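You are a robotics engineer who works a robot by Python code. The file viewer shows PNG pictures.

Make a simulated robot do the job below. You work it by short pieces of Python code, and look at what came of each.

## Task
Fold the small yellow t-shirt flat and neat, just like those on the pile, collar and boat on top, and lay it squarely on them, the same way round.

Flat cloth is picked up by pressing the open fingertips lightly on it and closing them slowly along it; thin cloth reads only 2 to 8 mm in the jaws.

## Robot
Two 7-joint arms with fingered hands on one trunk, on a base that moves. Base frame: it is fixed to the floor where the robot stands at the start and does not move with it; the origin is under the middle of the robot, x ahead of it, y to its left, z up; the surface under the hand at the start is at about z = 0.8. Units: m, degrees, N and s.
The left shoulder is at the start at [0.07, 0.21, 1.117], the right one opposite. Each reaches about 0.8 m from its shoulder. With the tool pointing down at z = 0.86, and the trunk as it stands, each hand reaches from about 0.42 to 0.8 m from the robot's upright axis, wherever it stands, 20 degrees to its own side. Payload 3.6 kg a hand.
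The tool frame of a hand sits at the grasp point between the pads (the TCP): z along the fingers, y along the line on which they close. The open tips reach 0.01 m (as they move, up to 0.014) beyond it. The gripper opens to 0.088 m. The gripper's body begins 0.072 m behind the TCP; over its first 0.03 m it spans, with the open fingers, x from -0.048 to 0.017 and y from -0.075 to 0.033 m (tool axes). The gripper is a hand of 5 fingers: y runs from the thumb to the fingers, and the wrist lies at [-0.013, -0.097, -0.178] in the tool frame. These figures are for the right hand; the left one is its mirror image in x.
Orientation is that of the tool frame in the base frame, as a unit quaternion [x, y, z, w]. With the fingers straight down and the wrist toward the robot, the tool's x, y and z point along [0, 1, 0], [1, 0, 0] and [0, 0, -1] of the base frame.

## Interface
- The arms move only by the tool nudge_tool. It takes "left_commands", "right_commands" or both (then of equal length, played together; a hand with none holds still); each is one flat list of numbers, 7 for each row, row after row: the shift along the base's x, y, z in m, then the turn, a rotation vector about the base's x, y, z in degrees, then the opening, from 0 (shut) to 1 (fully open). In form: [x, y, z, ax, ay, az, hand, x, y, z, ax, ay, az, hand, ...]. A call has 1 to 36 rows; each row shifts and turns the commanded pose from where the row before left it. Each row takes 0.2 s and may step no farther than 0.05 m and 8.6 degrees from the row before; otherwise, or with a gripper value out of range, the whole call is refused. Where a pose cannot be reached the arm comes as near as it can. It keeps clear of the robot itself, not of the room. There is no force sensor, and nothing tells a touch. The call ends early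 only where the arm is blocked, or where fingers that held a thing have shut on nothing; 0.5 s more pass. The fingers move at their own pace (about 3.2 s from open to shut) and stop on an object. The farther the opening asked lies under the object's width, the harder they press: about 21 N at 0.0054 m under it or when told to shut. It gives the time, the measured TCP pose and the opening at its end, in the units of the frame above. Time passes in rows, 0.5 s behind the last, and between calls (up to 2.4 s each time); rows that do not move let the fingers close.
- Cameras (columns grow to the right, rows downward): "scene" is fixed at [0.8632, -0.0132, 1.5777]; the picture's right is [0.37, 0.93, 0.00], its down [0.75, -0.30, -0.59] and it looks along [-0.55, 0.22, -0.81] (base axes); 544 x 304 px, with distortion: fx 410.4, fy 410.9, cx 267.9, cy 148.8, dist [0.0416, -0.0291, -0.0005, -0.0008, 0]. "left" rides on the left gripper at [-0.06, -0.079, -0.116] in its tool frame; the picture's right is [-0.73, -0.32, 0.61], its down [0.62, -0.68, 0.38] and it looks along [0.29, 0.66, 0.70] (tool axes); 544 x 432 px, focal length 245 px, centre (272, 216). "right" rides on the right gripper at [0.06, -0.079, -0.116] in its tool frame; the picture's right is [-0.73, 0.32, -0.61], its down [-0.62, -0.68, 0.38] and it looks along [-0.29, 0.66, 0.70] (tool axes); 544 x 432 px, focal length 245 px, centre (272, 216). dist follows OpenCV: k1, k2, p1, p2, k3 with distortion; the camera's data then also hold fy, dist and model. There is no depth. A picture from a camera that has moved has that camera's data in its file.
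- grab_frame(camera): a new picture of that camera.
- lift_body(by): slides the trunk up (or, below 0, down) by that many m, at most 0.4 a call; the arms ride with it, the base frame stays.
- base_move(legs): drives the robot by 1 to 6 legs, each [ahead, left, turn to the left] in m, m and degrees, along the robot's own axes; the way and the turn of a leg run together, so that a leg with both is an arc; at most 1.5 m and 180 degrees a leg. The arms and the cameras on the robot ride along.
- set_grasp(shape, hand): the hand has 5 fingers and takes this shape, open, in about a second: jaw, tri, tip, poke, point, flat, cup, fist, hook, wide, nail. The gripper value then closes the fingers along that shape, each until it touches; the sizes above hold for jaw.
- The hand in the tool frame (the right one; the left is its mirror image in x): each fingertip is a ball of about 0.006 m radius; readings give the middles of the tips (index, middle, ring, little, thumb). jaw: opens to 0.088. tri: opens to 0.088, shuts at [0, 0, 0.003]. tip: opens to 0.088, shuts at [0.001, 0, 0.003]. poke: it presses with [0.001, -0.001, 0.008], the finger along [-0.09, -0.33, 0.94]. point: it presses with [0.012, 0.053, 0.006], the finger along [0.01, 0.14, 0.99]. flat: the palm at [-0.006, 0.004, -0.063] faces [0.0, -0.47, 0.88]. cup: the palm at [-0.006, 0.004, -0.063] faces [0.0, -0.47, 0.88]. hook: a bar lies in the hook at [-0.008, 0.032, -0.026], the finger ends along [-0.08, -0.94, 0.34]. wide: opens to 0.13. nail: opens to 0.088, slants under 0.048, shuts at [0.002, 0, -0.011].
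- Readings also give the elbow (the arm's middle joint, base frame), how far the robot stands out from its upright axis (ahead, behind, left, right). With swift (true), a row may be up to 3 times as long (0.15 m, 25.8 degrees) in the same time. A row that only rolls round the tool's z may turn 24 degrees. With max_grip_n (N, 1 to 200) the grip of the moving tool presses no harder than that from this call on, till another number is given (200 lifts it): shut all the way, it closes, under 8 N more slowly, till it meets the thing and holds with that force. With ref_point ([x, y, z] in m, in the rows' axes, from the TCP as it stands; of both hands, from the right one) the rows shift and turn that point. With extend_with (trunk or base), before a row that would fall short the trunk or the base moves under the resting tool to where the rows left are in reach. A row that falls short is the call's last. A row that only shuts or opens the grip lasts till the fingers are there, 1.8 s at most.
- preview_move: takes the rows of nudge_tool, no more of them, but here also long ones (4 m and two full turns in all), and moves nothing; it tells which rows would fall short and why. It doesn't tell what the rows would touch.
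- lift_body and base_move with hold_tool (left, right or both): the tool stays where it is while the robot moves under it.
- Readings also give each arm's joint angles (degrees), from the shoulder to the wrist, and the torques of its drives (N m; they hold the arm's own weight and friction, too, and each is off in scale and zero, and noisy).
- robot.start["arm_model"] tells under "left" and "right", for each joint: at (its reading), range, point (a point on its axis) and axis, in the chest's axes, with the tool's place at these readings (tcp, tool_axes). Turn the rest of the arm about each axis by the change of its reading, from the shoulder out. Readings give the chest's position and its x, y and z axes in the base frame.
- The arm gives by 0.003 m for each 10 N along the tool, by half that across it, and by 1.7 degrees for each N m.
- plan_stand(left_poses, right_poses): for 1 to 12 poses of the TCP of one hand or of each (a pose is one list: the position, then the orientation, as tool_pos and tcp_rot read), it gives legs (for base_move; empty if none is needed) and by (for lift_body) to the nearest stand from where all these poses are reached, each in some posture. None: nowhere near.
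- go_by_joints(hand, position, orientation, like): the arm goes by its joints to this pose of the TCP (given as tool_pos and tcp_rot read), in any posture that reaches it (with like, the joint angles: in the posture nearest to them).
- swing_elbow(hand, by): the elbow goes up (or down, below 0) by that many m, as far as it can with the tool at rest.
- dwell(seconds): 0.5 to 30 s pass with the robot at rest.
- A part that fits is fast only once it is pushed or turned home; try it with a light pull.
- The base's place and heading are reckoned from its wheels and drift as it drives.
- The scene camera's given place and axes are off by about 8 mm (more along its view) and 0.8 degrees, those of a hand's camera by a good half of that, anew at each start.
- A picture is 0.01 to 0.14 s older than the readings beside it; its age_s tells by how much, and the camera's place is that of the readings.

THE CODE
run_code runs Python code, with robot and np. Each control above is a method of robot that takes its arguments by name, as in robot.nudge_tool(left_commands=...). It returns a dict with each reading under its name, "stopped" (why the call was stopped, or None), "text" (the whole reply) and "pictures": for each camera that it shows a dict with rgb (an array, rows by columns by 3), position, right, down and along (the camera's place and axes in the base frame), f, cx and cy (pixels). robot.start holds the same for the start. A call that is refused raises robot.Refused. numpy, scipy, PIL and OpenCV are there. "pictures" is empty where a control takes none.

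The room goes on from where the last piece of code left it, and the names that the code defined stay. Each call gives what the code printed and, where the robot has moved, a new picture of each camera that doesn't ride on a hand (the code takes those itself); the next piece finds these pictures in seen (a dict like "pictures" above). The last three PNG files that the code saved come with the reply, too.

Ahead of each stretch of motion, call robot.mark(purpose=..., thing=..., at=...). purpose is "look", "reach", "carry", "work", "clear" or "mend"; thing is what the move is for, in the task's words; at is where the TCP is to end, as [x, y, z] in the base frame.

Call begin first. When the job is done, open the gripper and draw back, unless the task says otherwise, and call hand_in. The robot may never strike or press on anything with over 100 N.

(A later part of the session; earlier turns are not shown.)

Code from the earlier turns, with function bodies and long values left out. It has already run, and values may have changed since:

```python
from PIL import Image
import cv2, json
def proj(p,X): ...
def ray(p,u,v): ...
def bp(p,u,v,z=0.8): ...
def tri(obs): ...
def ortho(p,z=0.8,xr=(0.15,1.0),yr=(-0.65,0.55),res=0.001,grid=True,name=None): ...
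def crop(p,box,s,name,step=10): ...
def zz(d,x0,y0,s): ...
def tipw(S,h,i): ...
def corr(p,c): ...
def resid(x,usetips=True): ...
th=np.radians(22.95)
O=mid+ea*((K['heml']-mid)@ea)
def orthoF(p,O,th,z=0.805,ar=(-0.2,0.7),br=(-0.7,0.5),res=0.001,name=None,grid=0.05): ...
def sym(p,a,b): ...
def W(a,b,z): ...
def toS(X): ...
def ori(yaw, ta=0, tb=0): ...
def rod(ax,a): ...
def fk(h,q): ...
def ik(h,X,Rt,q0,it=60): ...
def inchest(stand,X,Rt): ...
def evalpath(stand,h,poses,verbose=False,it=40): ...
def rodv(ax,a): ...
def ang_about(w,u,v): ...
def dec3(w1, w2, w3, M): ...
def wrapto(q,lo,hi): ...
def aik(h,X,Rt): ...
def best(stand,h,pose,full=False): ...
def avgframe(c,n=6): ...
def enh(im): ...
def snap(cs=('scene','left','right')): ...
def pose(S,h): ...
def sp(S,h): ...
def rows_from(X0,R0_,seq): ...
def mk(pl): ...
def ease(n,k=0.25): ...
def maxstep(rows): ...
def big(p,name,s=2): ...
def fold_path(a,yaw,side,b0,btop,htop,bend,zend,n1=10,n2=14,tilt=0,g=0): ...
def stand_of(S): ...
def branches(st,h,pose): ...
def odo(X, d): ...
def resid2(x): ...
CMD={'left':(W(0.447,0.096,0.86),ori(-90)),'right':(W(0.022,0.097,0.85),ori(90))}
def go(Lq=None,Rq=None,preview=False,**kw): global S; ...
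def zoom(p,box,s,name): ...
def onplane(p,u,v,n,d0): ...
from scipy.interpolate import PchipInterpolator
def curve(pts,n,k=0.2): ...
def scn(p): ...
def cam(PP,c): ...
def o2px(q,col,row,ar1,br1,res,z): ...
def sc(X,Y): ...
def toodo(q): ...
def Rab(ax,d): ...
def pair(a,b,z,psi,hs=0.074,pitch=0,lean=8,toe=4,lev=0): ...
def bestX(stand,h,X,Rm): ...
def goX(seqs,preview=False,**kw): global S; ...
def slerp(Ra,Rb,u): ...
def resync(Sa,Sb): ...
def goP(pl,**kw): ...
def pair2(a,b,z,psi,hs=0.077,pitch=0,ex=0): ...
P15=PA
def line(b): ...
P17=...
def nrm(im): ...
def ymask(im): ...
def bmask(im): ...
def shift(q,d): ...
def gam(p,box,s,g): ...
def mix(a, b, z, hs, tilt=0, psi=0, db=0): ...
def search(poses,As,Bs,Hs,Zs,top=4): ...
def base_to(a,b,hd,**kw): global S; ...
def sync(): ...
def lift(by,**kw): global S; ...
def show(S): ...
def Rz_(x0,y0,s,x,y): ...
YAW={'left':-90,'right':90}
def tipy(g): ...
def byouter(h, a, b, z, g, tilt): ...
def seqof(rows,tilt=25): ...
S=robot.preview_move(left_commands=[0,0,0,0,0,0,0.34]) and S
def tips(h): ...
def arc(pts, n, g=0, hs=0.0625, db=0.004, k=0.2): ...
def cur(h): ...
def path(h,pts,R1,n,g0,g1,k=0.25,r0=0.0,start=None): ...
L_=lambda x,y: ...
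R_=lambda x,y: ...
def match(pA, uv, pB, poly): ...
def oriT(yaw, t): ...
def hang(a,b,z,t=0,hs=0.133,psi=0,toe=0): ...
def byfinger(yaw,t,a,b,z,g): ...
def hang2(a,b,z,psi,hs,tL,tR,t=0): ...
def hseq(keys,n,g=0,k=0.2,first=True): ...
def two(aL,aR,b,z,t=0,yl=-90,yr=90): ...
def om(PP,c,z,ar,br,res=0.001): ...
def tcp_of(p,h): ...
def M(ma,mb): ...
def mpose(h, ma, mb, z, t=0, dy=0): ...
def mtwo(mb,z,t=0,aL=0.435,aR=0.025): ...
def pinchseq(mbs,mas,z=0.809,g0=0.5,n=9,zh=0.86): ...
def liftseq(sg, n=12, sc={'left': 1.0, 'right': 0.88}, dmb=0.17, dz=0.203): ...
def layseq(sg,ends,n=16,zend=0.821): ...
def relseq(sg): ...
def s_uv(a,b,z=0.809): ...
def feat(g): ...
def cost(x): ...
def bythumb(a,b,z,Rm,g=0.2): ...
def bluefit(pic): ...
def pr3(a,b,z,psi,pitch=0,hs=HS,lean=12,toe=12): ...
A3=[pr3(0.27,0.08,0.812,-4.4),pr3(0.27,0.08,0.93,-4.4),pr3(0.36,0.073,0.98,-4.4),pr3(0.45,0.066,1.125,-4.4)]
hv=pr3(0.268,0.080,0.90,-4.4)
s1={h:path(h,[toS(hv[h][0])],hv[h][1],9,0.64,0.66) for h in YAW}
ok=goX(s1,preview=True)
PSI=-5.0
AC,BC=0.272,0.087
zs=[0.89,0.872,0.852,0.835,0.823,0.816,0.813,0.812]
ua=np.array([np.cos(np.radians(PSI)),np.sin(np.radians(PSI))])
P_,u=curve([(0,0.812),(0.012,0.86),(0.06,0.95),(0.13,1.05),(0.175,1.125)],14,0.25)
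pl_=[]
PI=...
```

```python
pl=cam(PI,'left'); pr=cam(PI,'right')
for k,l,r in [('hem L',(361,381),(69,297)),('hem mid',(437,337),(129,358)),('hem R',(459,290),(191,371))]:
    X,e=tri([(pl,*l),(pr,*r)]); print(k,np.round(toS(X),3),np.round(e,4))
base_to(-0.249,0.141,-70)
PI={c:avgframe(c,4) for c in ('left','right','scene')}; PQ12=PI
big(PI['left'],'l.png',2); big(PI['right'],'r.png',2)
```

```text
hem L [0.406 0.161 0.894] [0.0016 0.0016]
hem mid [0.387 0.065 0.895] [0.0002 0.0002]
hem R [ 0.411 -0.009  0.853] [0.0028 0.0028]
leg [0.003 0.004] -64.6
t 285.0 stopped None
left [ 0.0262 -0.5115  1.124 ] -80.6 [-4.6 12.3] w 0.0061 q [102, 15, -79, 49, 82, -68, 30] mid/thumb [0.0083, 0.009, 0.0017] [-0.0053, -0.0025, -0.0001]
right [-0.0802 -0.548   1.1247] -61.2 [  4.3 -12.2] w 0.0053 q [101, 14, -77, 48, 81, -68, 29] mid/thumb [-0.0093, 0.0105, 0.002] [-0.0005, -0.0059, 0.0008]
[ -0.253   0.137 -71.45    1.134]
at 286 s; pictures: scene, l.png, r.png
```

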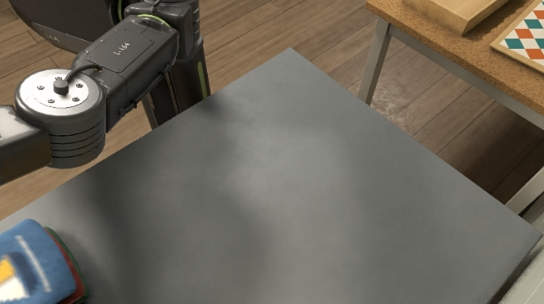

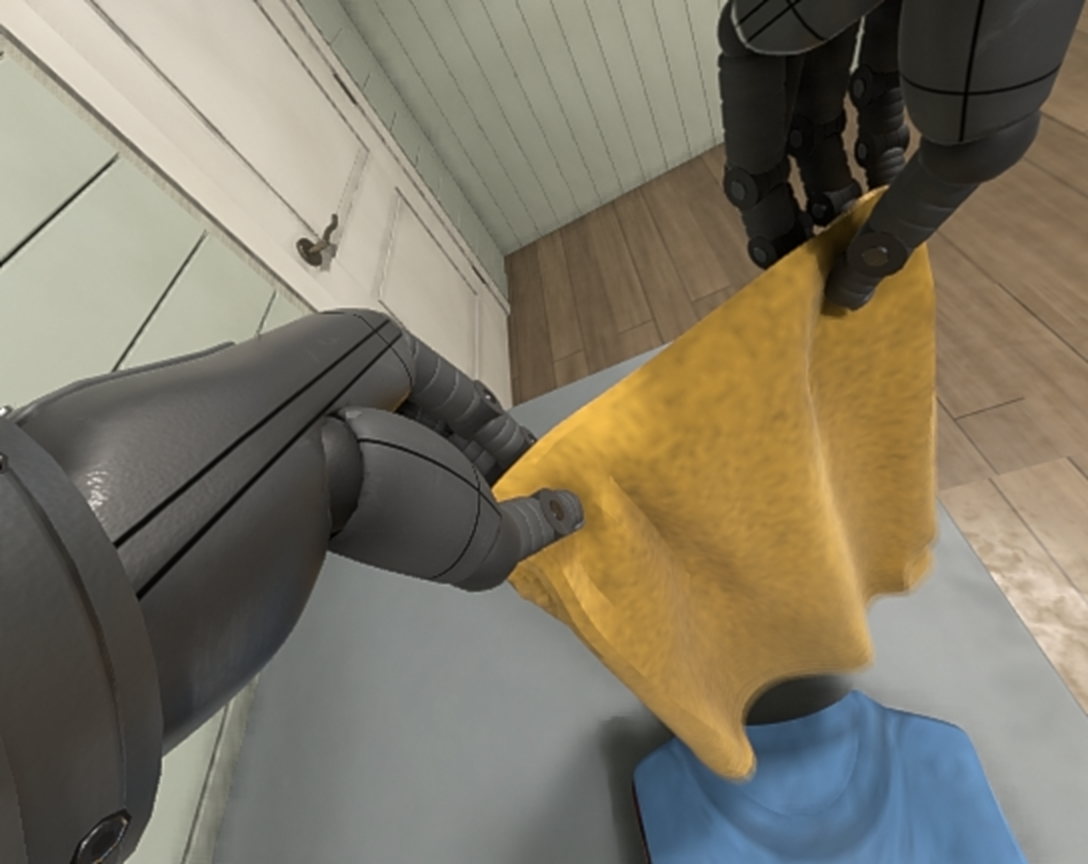

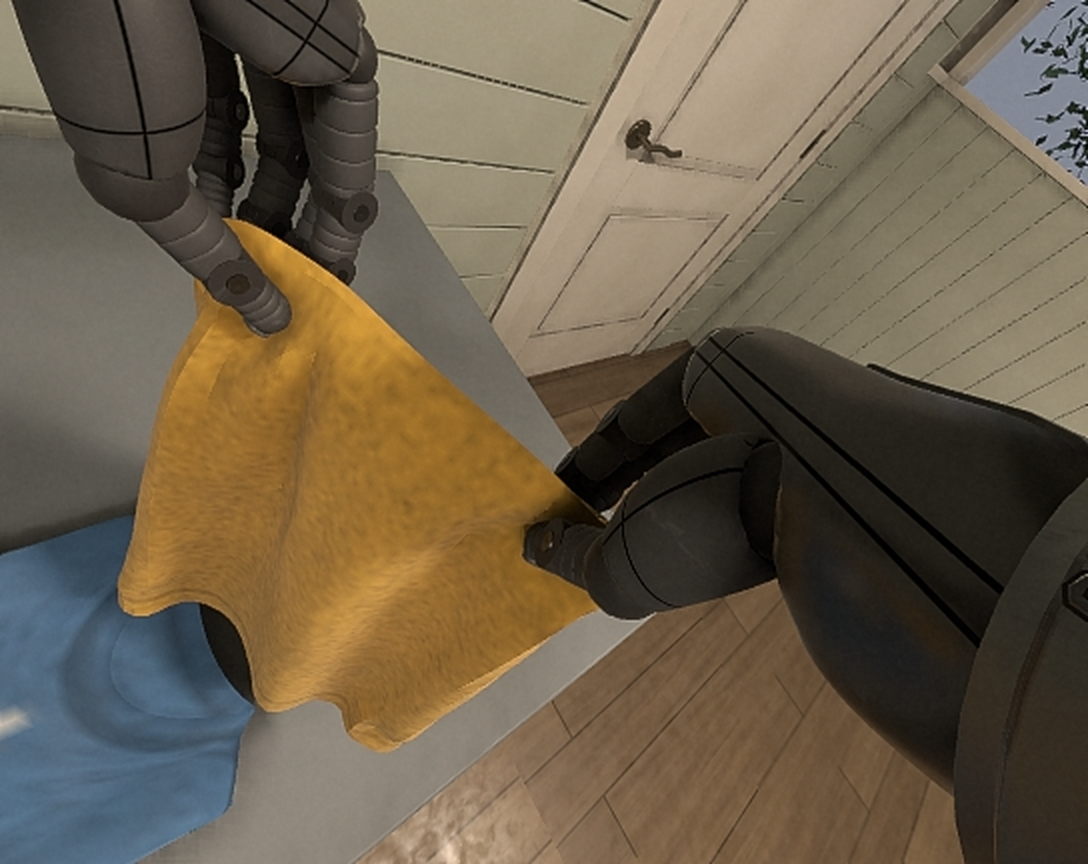

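```python
pl=cam(PI,'left'); pr=cam(PI,'right')
for k,l,r in [('near tip',(428,344.5),(126.5,354.5)),('near shoulder',(481.5,363.5),(115.5,401))]:
    X,e=tri([(pl,*l),(pr,*r)]); print(k,np.round(toS(X),4),np.round(e,4),np.round(toS(bp(pl,*l,0.85)),4),np.round(toS(bp(pr,*r,0.85)),4))
print('far shoulder',np.round(toS(bp(pl,318.5,386,0.852)),4),'far side',np.round(toS(bp(pl,324,430,0.856)),4),'near side',np.round(toS(bp(pl,510,430,0.856)),4),np.round(toS(bp(pr,72,430,0.856)),4),np.round(toS(bp(pr,2,276,0.856)),4))
print('sail tip',np.round(toS(bp(pr,13,356,0.859)),4))
Image.fromarray(np.hstack([orthoF(p,O,th,z=0.854,ar=(-0.15,0.2),br=(-0.58,-0.3),res=0.0006) for p in (pl,pr,cam(P15,'left'))])).save('o1.png')
for k,l,r in [('hem L',(370,389),(60,303)),('hem mid',(435,332),(131,355)),('hem R',(460,292),(192,375))]:
    X,e=tri([(pl,*l),(pr,*r)]); print(k,np.round(toS(X),3),np.round(e,4))
```

```text
near tip [-0.0506 -0.4792  0.8609] [0.0005 0.0005] [-0.0516 -0.48    0.85  ] [-0.0493 -0.4803  0.85  ]
near shoulder [-0.088  -0.4505  0.8733] [0.0023 0.0023] [-0.093  -0.4492  0.85  ] [-0.0872 -0.4523  0.85  ]
far shoulder [ 0.1004 -0.4675  0.852 ] far side [ 0.1059 -0.4227  0.856 ] near side [-0.0809 -0.3939  0.856 ] [-0.0845 -0.4127  0.856 ] [ 0.1091 -0.4082  0.856 ]
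sail tip [ 0.0139 -0.3941  0.859 ]
hem L [ 0.026 -0.447  0.92 ] [0.0006 0.0006]
hem mid [-0.059 -0.48   0.916] [0.0007 0.0007]
hem R [-0.122 -0.533  0.834] [0.0028 0.0028]
at 286 s; pictures: o1.png
```

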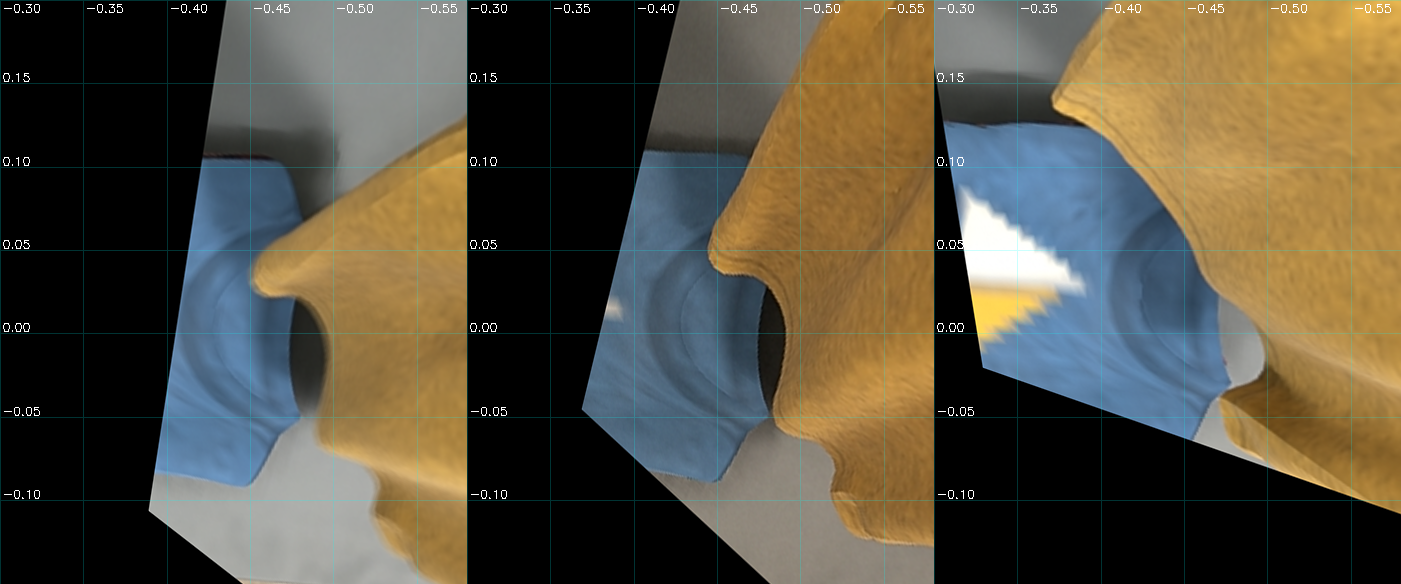

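```python
PH=-94.8
def line2(b): return 0.012+(b+0.41)*np.tan(np.radians(-90-PH))
def fin(b,z,pt,hs=0.056,lean=13,toe=10,da=0): return pr3(line2(b)+da,b,z,PH,pt,hs,lean,toe)
st=stand_of(S)
for b,z,pt in [(-0.54,1.124,-15),(-0.55,1.124,-20),(-0.56,1.124,-22),(-0.555,1.08,-20),(-0.5,1.045,-18),(-0.33,0.963,-17),(-0.268,0.888,-19),(-0.235,0.9,-12)]:
    print(b,z,pt,[bestX(st,h,*fin(b,z,pt)[h]) for h in YAW])
tg=fin(-0.553,1.124,-20)
s1={}
c0=0.5*(CMD['left'][0]+CMD['right'][0]); c0=np.array(toS(c0)); d0=np.array(toS(CMD['left'][0]))-np.array(toS(CMD['right'][0])); psi0=np.degrees(np.arctan2(d0[1],d0[0]))-90
pl_=[]
for u in ease(8,0.35):
    pl_.append((pr3(c0[0]+(line2(-0.553)-c0[0])*u,c0[1]+(-0.553-c0[1])*u,1.1245,psi0+(PH-psi0)*u,-20*u,0.056,13,10),0))
print(psi0)
ok=goP(pl_,preview=True)
if ok:
    goP(pl_)
    PI={c:avgframe(c,3) for c in ('left','right')}; PQ13=PI
    big(PI['left'],'l.png',2); big(PI['right'],'r.png',2)
```

```text
-0.54 1.124 -15 [(15, 4), (27, 6)]
-0.55 1.124 -20 [(20, 4), (27, 6)]
-0.56 1.124 -22 [(14, 4), (27, 3)]
-0.555 1.08 -20 [(22, 4), (27, 3)]
-0.5 1.045 -18 [(48, 3), (24, 6)]
-0.33 0.963 -17 [(34, 4), (15, 6)]
-0.268 0.888 -19 [(26, 4), (3, 6)]
-0.235 0.9 -12 [(21, 4), (6, 2)]
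-71.08389604595193
{'left_commands': (np.float64(0.0096), np.float64(5.37)), 'right_commands': (np.float64(0.0043), np.float64(5.37))}
every row is in reach
left fingertips at the last pose, as now bent (base frame): [[0.578, -0.556, 1.126], [0.59, -0.552, 1.125], [0.603, -0.546, 1.124], [0.617, -0.543, 1.131], [0.575, -0.541, 1.124]]
right fingertips at the last pose, as now bent (base frame): [[0.48, -0.588, 1.126], [0.471, -0.592, 1.124], [0.456, -0.596, 1.122], [0.443, -0.599, 1.13], [0.471, -0.575, 1.122]]
t 288.7 stopped None
left [ 0.0565 -0.5573  1.1245] -105.2 [-18.7  15.3] w 0.0049 q [95, 11, -63, 29, 95, -54, -21] mid/thumb [0.0089, 0.0068, 0.0021] [-0.008, -0.0019, 0.0002]
right [-0.055  -0.5473  1.1247] -83.9 [-21.  -12.1] w 0.0046 q [103, 15, -89, 70, 47, -69, 76] mid/thumb [-0.0102, 0.0092, 0.0034] [-0.0005, -0.0059, 0.0008]
at 289 s; pictures: scene, l.png, r.png
```

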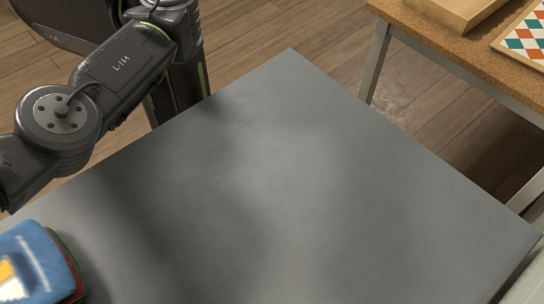

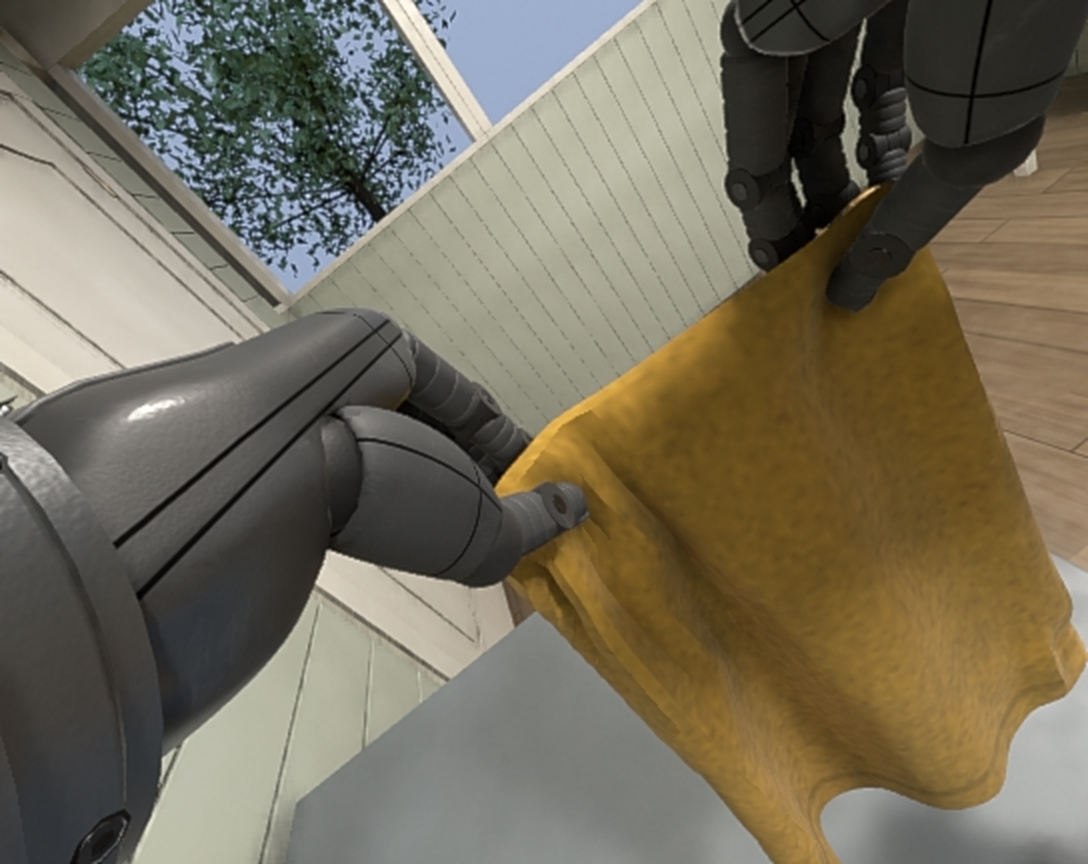

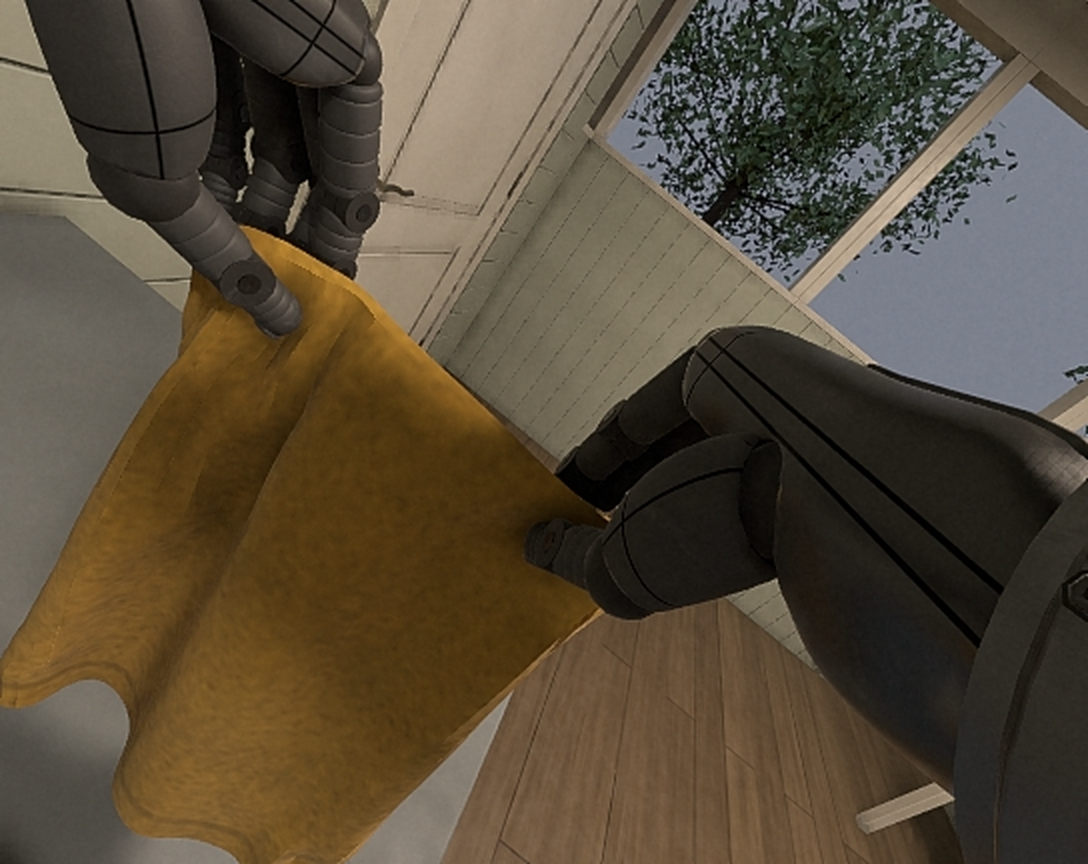

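```python
pr=cam(PI,'right'); print('hem corner',[np.round(toS(bp(pr,0,347,z)),3).tolist() for z in (0.9,0.92)])
K=np.array([(-0.553,1.1245,-20),(-0.551,1.078,-20),(-0.52,1.046,-18),(-0.428,1.024,-17),(-0.336,0.963,-16),(-0.267,0.890,-15)])
d=np.r_[0,np.cumsum(np.linalg.norm(np.diff(K[:,:2],axis=0),axis=1))]; Q=PchipInterpolator(d/d[-1],K)(ease(19,0.15))
pl_=[(fin(b,z,pt,hs=0.0555),0) for b,z,pt in Q]
hc=toS(bp(pr,0,347,0.91))
if goP(pl_,preview=True) and hc[1]<-0.48:
    goP(pl_)
    PI={c:avgframe(c,4) for c in ('left','right','scene')}; PQ14=PI
    big(PI['left'],'l.png',2); big(PI['right'],'r.png',2); zoom(PI['scene'],(0,150,160,304),5,'s.png')
```

```text
hem corner [[0.08, -0.523, 0.9], [0.073, -0.516, 0.92]]
{'left_commands': (np.float64(0.0252), np.float64(1.17)), 'right_commands': (np.float64(0.0252), np.float64(1.17))}
every row is in reach
left fingertips at the last pose, as now bent (base frame): [[0.489, -0.284, 0.89], [0.5, -0.278, 0.889], [0.512, -0.27, 0.888], [0.528, -0.271, 0.895], [0.483, -0.27, 0.891]]
right fingertips at the last pose, as now bent (base frame): [[0.392, -0.316, 0.89], [0.382, -0.32, 0.888], [0.368, -0.323, 0.887], [0.355, -0.326, 0.895], [0.382, -0.302, 0.887]]
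t 294.0 stopped None
left [ 0.0792 -0.2709  0.8902] -104.8 [-13.9  14.7] w 0.0049 q [61, 71, -77, 118, 67, -27, 21] mid/thumb [0.0089, 0.0068, 0.0021] [-0.008, -0.0019, 0.0002]
right [-0.0309 -0.2618  0.8901] -84.5 [-16.4 -12.1] w 0.0046 q [112, -10, -127, 113, 50, -81, 152] mid/thumb [-0.0102, 0.0092, 0.0034] [-0.0005, -0.0059, 0.0008]
at 294 s; pictures: scene, l.png, r.png, s.png
```

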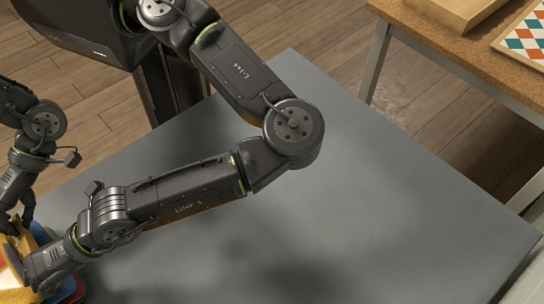

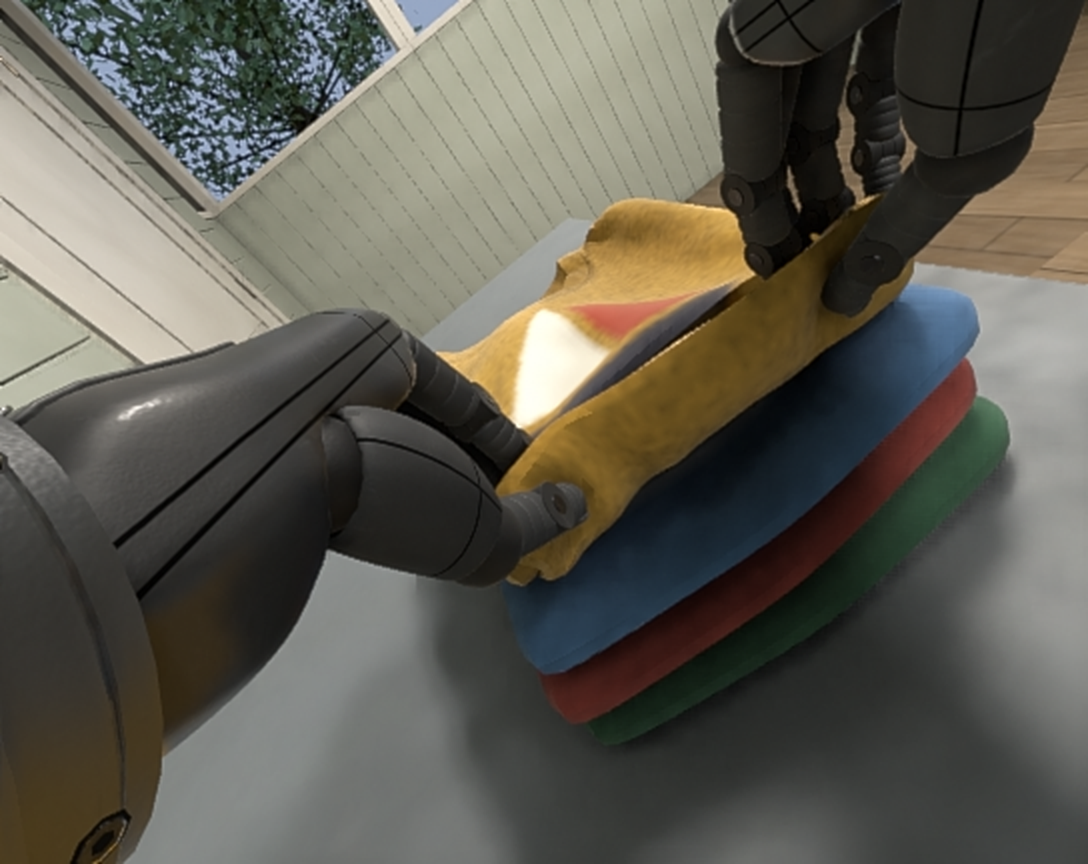

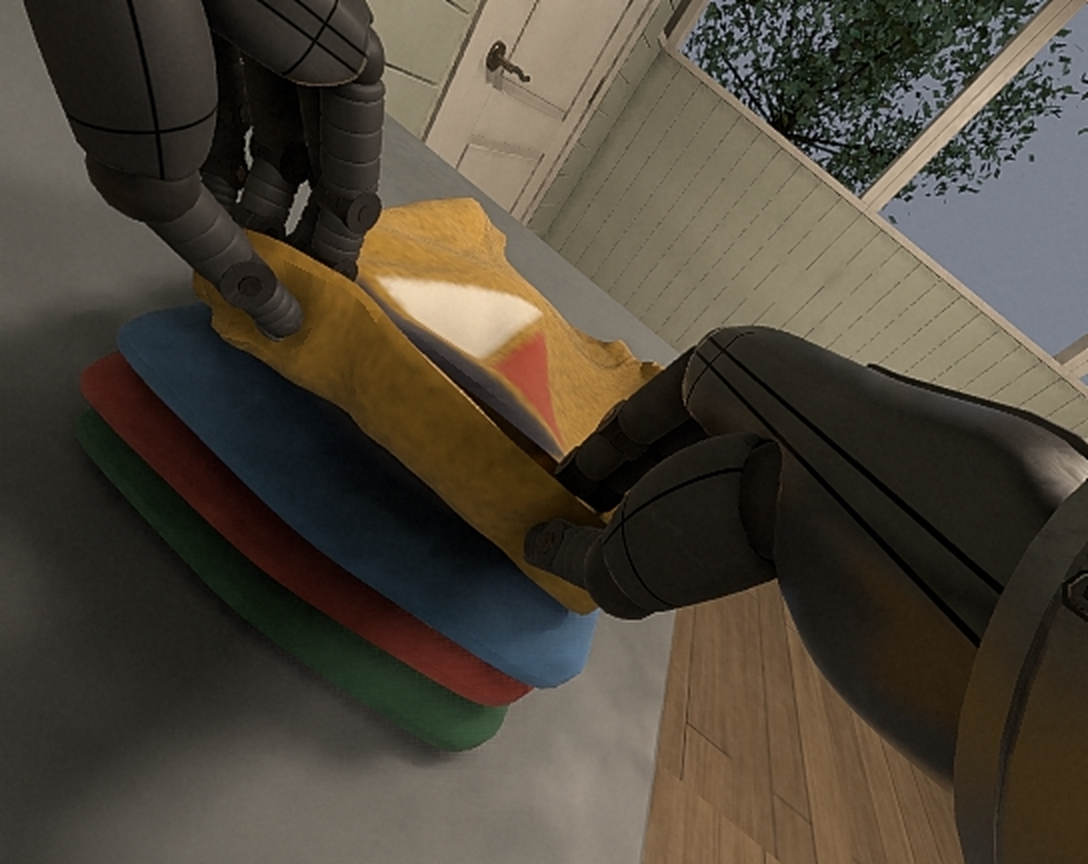

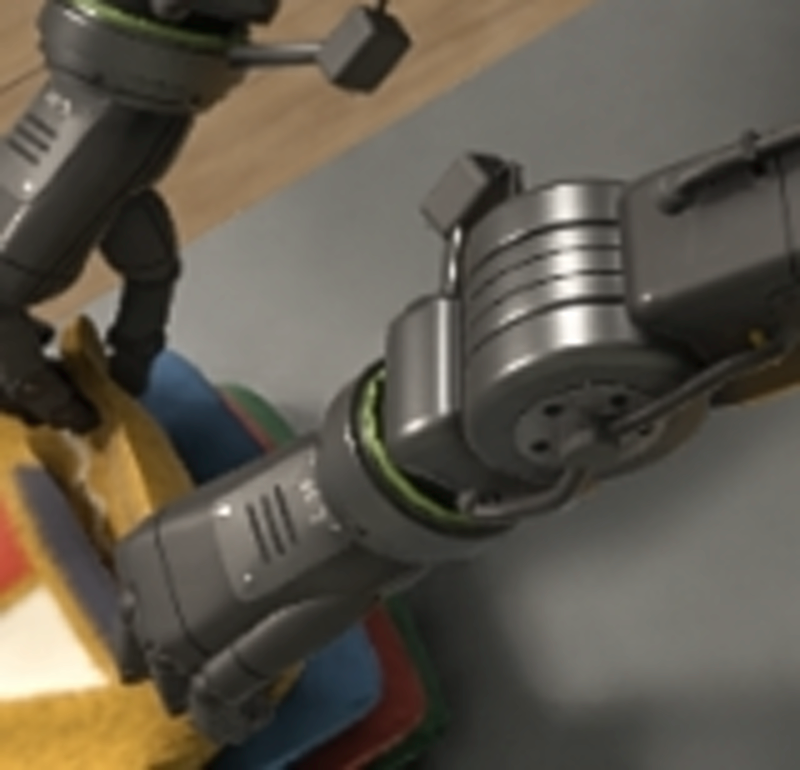

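```python
pl=cam(PI,'left'); pr=cam(PI,'right')
for k,l,r in [('sail tip',(270,154),(271,157)),('red tip',(285,152.5),(272,166)),('sail base mid',(305,175),(242,179)),('near collar tip',(283,128),(310,170.5))]:
    X,e=tri([(pl,*l),(pr,*r)]); print(k,np.round(toS(X),4),np.round(e,4))
Image.fromarray(np.hstack([orthoF(p,O,th,z=0.854,ar=(-0.12,0.17),br=(-0.36,-0.18),res=0.0005,grid=0.025) for p in (pl,pr,cam(P17,'left'),cam(P17,'right'))])).save('o1.png')
Image.fromarray(np.hstack([orthoF(p,O,th,z=0.886,ar=(-0.14,0.17),br=(-0.56,-0.24),res=0.0008) for p in (pl,pr,cam(P17,'left'),cam(P17,'right'))])).save('o2.png')
Image.fromarray(np.hstack([P17['left']['rgb'],P17['right']['rgb']])).save('a.png')
```

```text
sail tip [ 0.0169 -0.3889  0.8973] [0. 0.]
red tip [ 0.0098 -0.3656  0.8984] [0.0009 0.0009]
sail base mid [ 0.0206 -0.316   0.8944] [0.0012 0.0012]
near collar tip [-0.0281 -0.4457  0.8921] [0.0013 0.0013]
at 294 s; pictures: o1.png, o2.png, a.png
```

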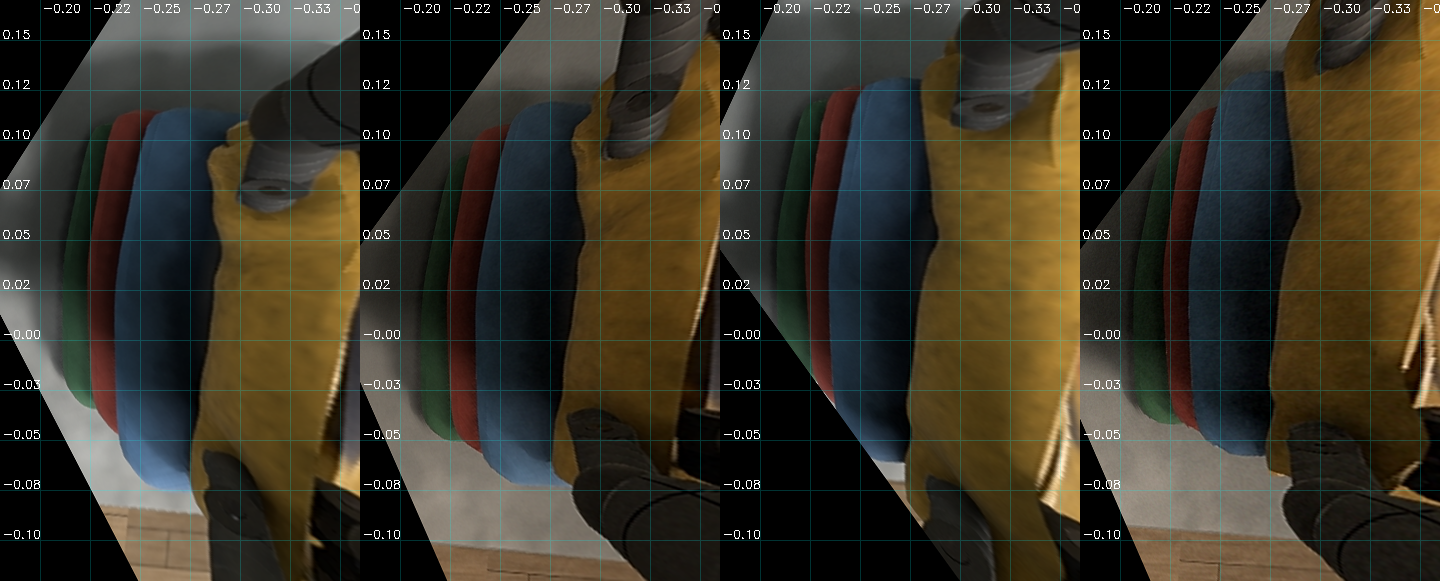

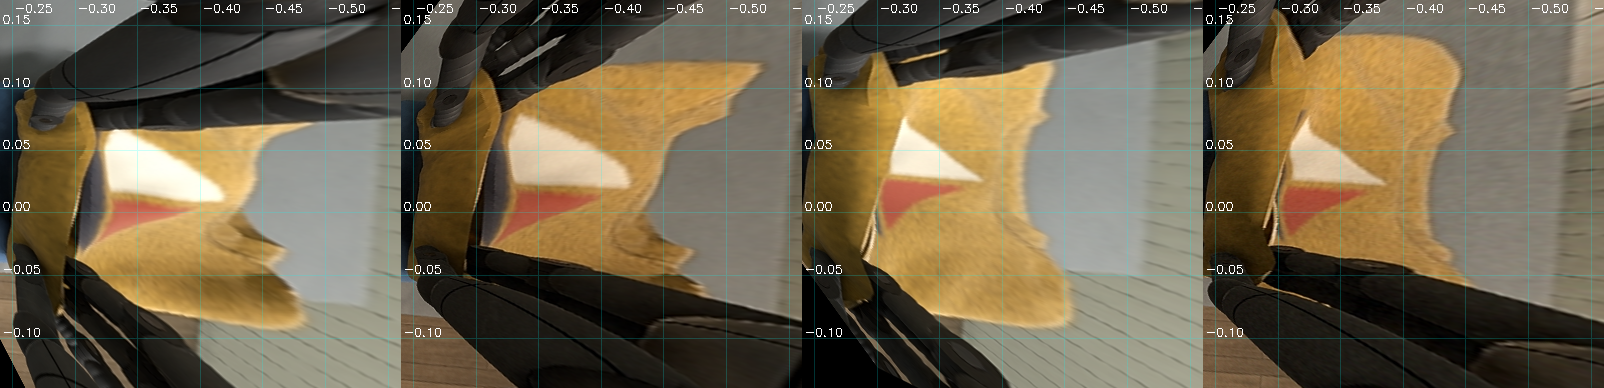

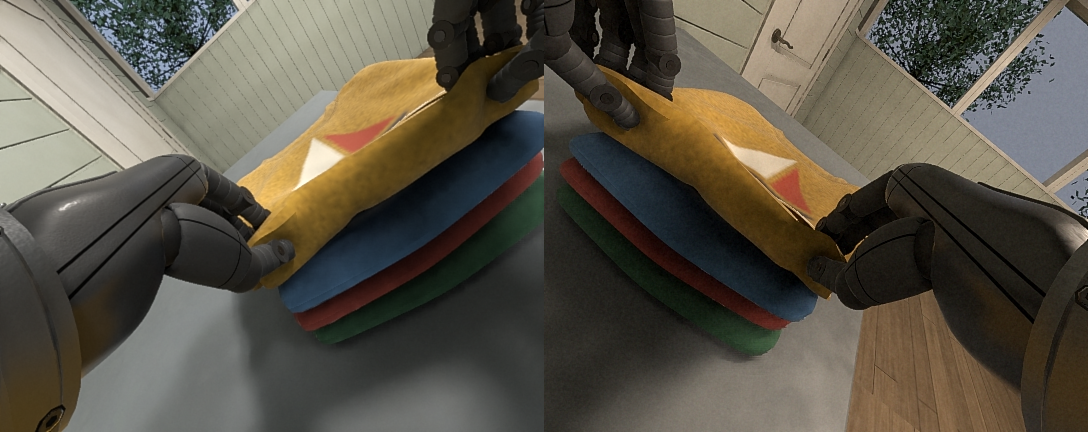

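```python
pl_=[(fin(-0.267+db,0.890+dz,pt,hs=0.0555),g) for db,dz,g,pt in [(0.001,-0.001,0.06,-15),(0.004,-0.001,0.12,-14.5),(0.008,0,0.18,-14),(0.013,0.002,0.24,-13),(0.019,0.004,0.30,-12),(0.026,0.007,0.35,-11),(0.034,0.012,0.40,-10),(0.041,0.022,0.45,-9),(0.045,0.04,0.5,-8)]]
s4={h:[(*p[h],g) for p,g in pl_] for h in YAW}
s4['left']+=path('left',[(0.10,-0.235,0.97),(0.17,-0.30,1.02)],oriT(-100,0),9,0.5,1.0,start=s4['left'][-1])
s4['right']+=path('right',[(-0.05,-0.225,0.97),(-0.13,-0.31,1.02)],oriT(-70,0),9,0.5,1.0,start=s4['right'][-1])
if goX(s4,preview=True):
    robot.mark(purpose='clear',thing='small yellow t-shirt',at=[float(x) for x in s4['right'][-1][0]])
    goX(s4)
    PI={c:avgframe(c,6) for c in ('left','right','scene')}; PQ15=PI
    big(PI['left'],'l.png',2); big(PI['right'],'r.png',2); zoom(PI['scene'],(0,150,160,304),5,'s.png')
```

```text
{'left_commands': (np.float64(0.023), np.float64(2.25)), 'right_commands': (np.float64(0.0267), np.float64(2.85))}
every row is in reach
left fingertips at the last pose, as now bent (base frame): [[0.585, -0.274, 1.016], [0.595, -0.267, 1.018], [0.606, -0.258, 1.021], [0.621, -0.26, 1.03], [0.577, -0.261, 1.02]]
right fingertips at the last pose, as now bent (base frame): [[0.32, -0.395, 1.016], [0.312, -0.402, 1.017], [0.3, -0.408, 1.019], [0.29, -0.416, 1.03], [0.308, -0.385, 1.019]]
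t 298.2 stopped None
left [ 0.1696 -0.2994  1.0198] -100.1 [-0.   0.3] w 0.0832 q [82, 63, -68, 102, 83, -69, 10] mid/thumb [0.0093, 0.0491, 0.0041] [-0.0001, -0.0498, 0.0013]
right [-0.1297 -0.3093  1.0205] -69.9 [ 0.1 -0. ] w 0.0825 q [132, 22, -121, 121, 79, -62, 99] mid/thumb [-0.0092, 0.0486, 0.0033] [-0.0001, -0.0495, 0.0003]
at 298 s; pictures: scene, l.png, r.png, s.png
```

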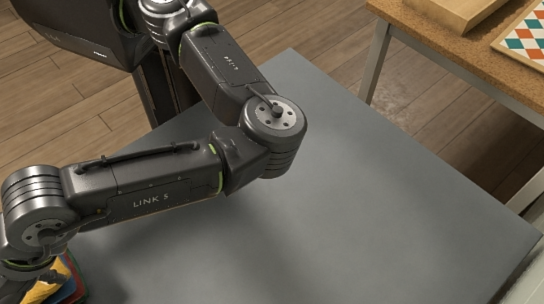

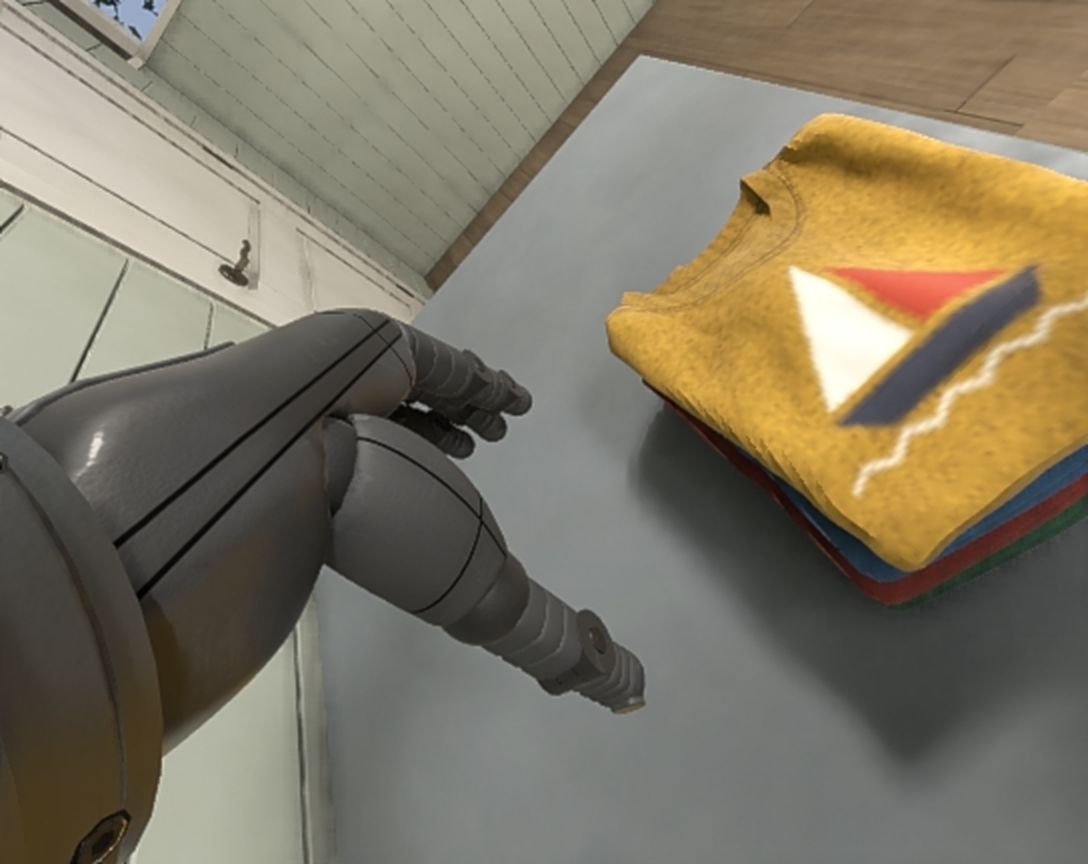

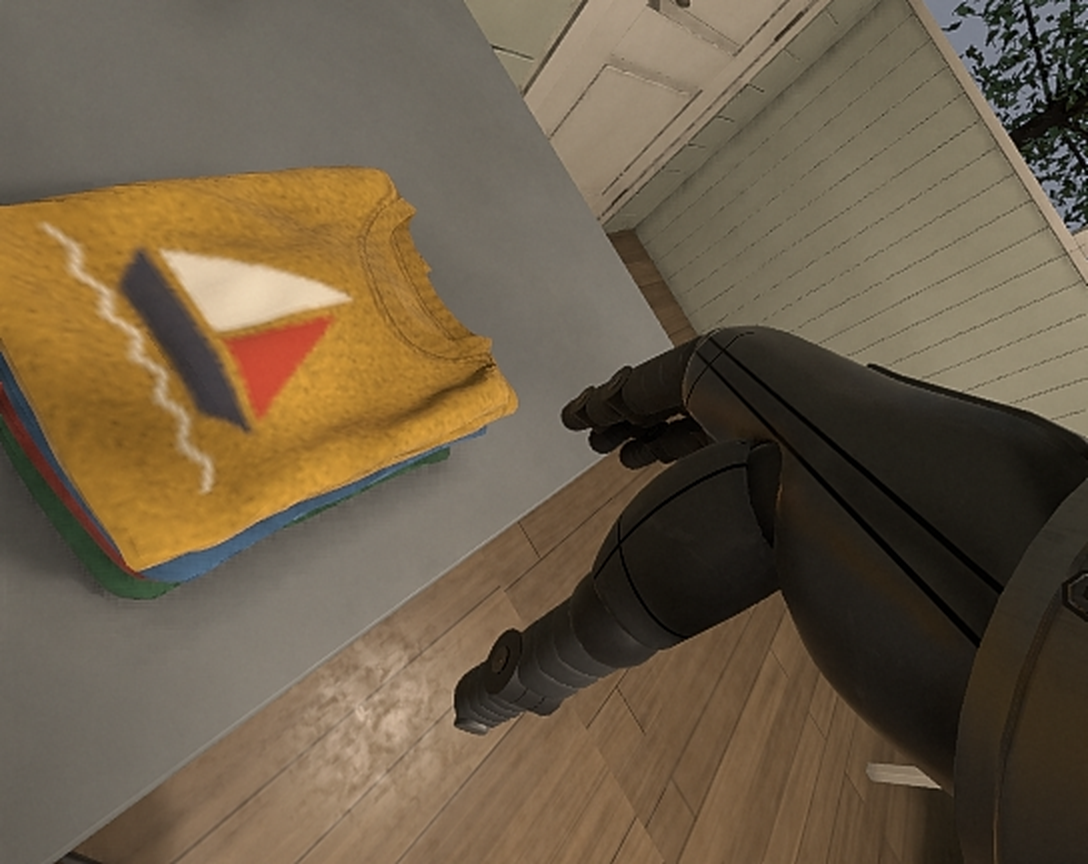

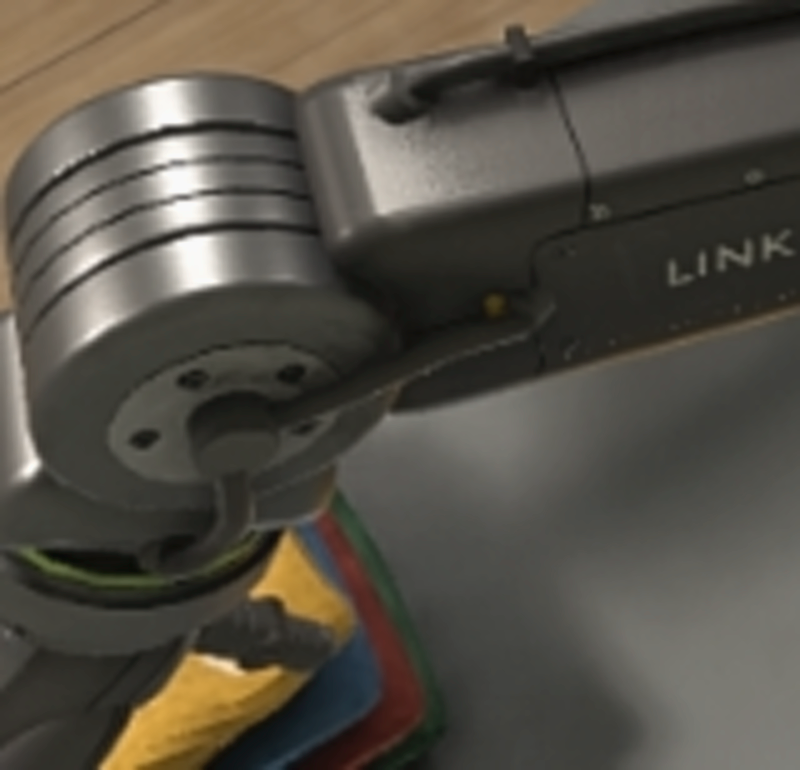

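```python
PQ15={c:avgframe(c,16) for c in ('left','right')}
pl=cam(PQ15,'left'); pr=cam(PQ15,'right')
for k,l,r in [('sail tip',(394.5,132),(176.5,149.5)),('red tip',(414,134.5),(166,157)),('white base L',(416,207),(80,125)),('red base R',(502,135.5),(129,208.5)),('hull L',(418,212),(69.5,124)),('hull R',(518,131.5),(125,216)),('wave L',(427.5,247.5),(22,112.5)),('far collar tip',(312,146),(207,104)),('near collar tip',(370,90),(245,169.5)),('far shoulder',(304,160),(192,85))]:
    X,e=tri([(pl,*l),(pr,*r)]); print(k,np.round(toS(X),4),np.round(e,4))
AR,BR=(-0.12,0.16),(-0.53,-0.2)
Image.fromarray(np.hstack([orthoF(p,O,th,z=0.885,ar=AR,br=BR,res=0.0005,grid=0.025) for p in (pl,pr)])).save('o1.png')
Image.fromarray(np.hstack([orthoF(p,O,th,z=0.856,ar=AR,br=BR,res=0.0005,grid=0.025) for p in (pl,pr)])).save('o2.png')
Zs=np.arange(0.86,0.925,0.001); C=[]
def hp(p,z):
    g=orthoF(p,O,th,z=z,ar=AR,br=BR,res=0.001,grid=0).astype(np.float32); g=np.log(g[...,:2].sum(-1)+10)
    return cv2.GaussianBlur(g,(0,0),1.0)-cv2.GaussianBlur(g,(0,0),3.5)
for z in Zs:
    x,y=hp(pl,z),hp(pr,z); x=np.clip(x,-0.03,0.03); y=np.clip(y,-0.03,0.03); f=lambda m:cv2.GaussianBlur(m,(0,0),6)
    C.append(f(x*y)/np.sqrt(f(x*x)*f(y*y)+1e-12))
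C=np.array(C); Hm=Zs[C.argmax(0)]; Cm=C.max(0)
print('b   ',np.round(np.arange(-0.24,-0.49,-0.02),2))
for a_ in np.arange(0.11,-0.09,-0.02):
    r_=int(round((AR[1]-a_)/0.001)); print(round(a_,2),' '.join(f'{(Hm[r_,int(round((BR[1]-b_)/0.001))]-0.862)*1000:3.0f}{"?" if Cm[r_,int(round((BR[1]-b_)/0.001))]<0.45 else " "}' for b_ in np.arange(-0.24,-0.49,-0.02)))
```

```text
sail tip [ 0.0167 -0.388   0.8991] [0.0002 0.0002]
red tip [ 0.0112 -0.369   0.8992] [0.0014 0.0014]
white base L [ 0.0699 -0.3158  0.8917] [0.0011 0.0011]
red base R [-0.0223 -0.3098  0.8862] [0.0006 0.0006]
hull L [ 0.0728 -0.3097  0.8916] [0.0002 0.0002]
hull R [-0.0282 -0.3019  0.8885] [0.0006 0.0006]
wave L [ 0.0931 -0.2835  0.8872] [0.0004 0.0004]
far collar tip [ 0.0753 -0.4854  0.8901] [0.0005 0.0005]
near collar tip [-0.0328 -0.4841  0.8789] [0.0007 0.0007]
far shoulder [ 0.0988 -0.4688  0.9006] [0.0018 0.0018]
b    [-0.24 -0.26 -0.28 -0.3  -0.32 -0.34 -0.36 -0.38 -0.4  -0.42 -0.44 -0.46 -0.48]
0.11  63?  -2?  23?  26   28   30   29   28   28   33   32   39   39 
0.09  63?  63?  26   32   34   37   37   33   33   35   36   55   32 
0.07  -2?  -2   24   28   32   35   38   36   33   31   30   28   28 
0.05  20?   9   24   25   14   39   41   42   38   32   52?  17   18 
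0.03  62?  30   26   33   33   34   42   41   38   33?  -2?  13   12 
0.01   0?  37?  28   35   34   35   34   37   34   31?  31   12    1 
-0.01  46?  48?  43   29   26   27   23?  25?  24   21   18   12    1?
-0.03  61?  25?  41   26   23   21   20   20   20   19   19   22   22?
-0.05  63?  -2?  15?  60?  30   29   22   55   56   25   22   22?   2?
-0.07  -2?  63?  57?  -2?  37?  24   34   33?  31   33   34   33   27?
at 298 s; pictures: o1.png, o2.png
```

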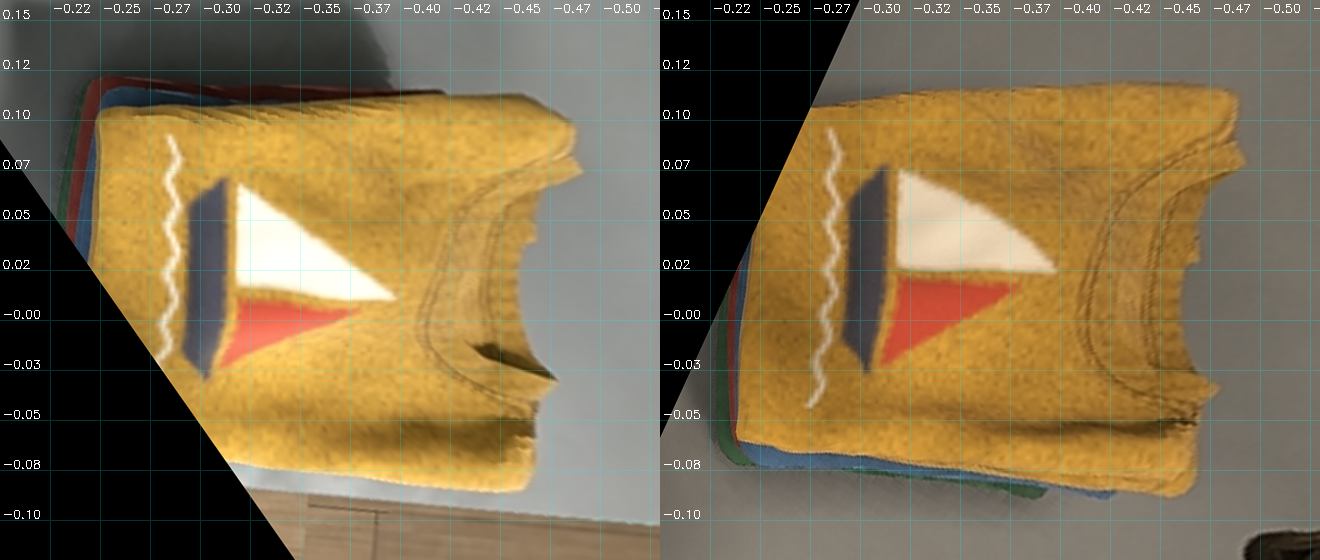

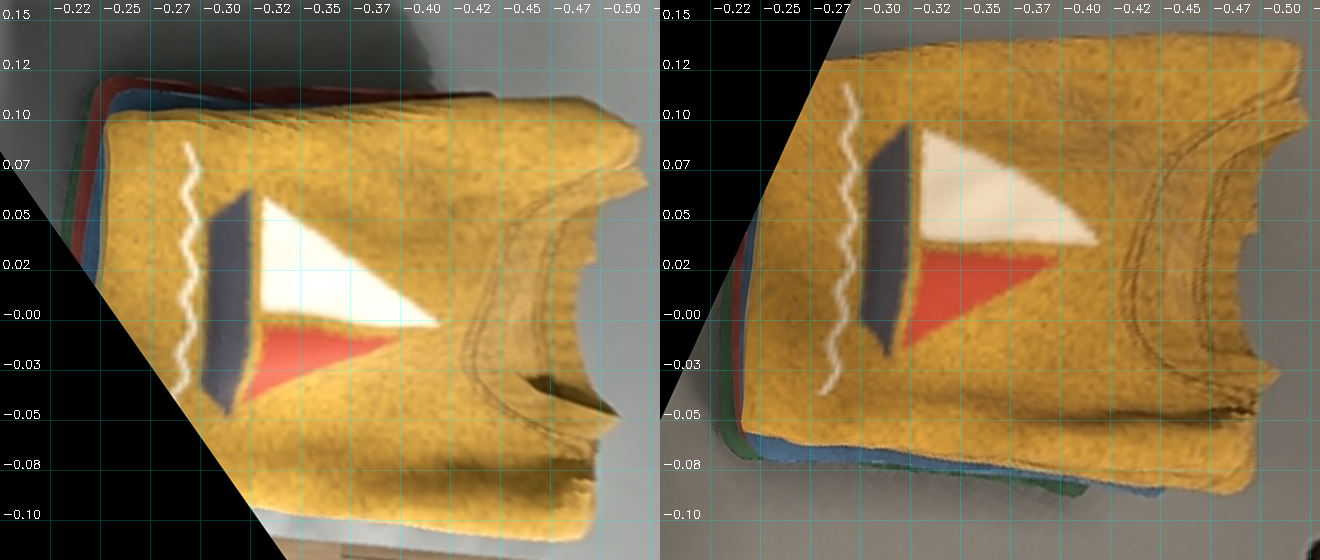

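```python
robot.mark(purpose='work',thing='small yellow t-shirt',at=[float(x) for x in W(0.05,-0.36,0.88)])
S=robot.set_grasp(shape='flat',hand='left'); show(S); print(S['left_fingertips'],S['left_shape'])
n_=np.array([0,-0.47,0.88]); n_/=np.linalg.norm(n_); pc=np.array([0.006,0.004,-0.063])
print('below palm plane',[round(float((np.array(t)-pc)@n_),4) for t in S['left_fingertips']],'along',[round(float((np.array(t)-pc)@np.array([0,0.88,0.47])),4) for t in S['left_fingertips']])
big(avgframe('left',3),'l.png',2)
```

```text
t 299.1 stopped None
left [ 0.1699 -0.2997  1.0198] -100.0 [-0.1  0.1] w 0.0 q [82, 63, -68, 102, 83, -69, 10] mid/thumb [0.0099, 0.0882, -0.0135] [-0.041, 0.0424, -0.0368]
right [-0.1304 -0.3095  1.0199] -69.9 [-0.  -0.1] w 0.0825 q [132, 22, -121, 121, 78, -62, 100] mid/thumb [-0.0092, 0.0486, 0.0033] [-0.0001, -0.0495, 0.0003]
[[-0.0093, 0.0779, -0.0176], [0.0099, 0.0882, -0.0135], [0.0273, 0.0765, -0.0143], [0.0448, 0.0618, -0.0281], [-0.041, 0.0424, -0.0368]] flat
below palm plane [0.0052, 0.004, 0.0088, 0.0036, 0.005] along [0.0864, 0.0974, 0.0867, 0.0673, 0.0461]
at 299 s; pictures: scene, l.png
```

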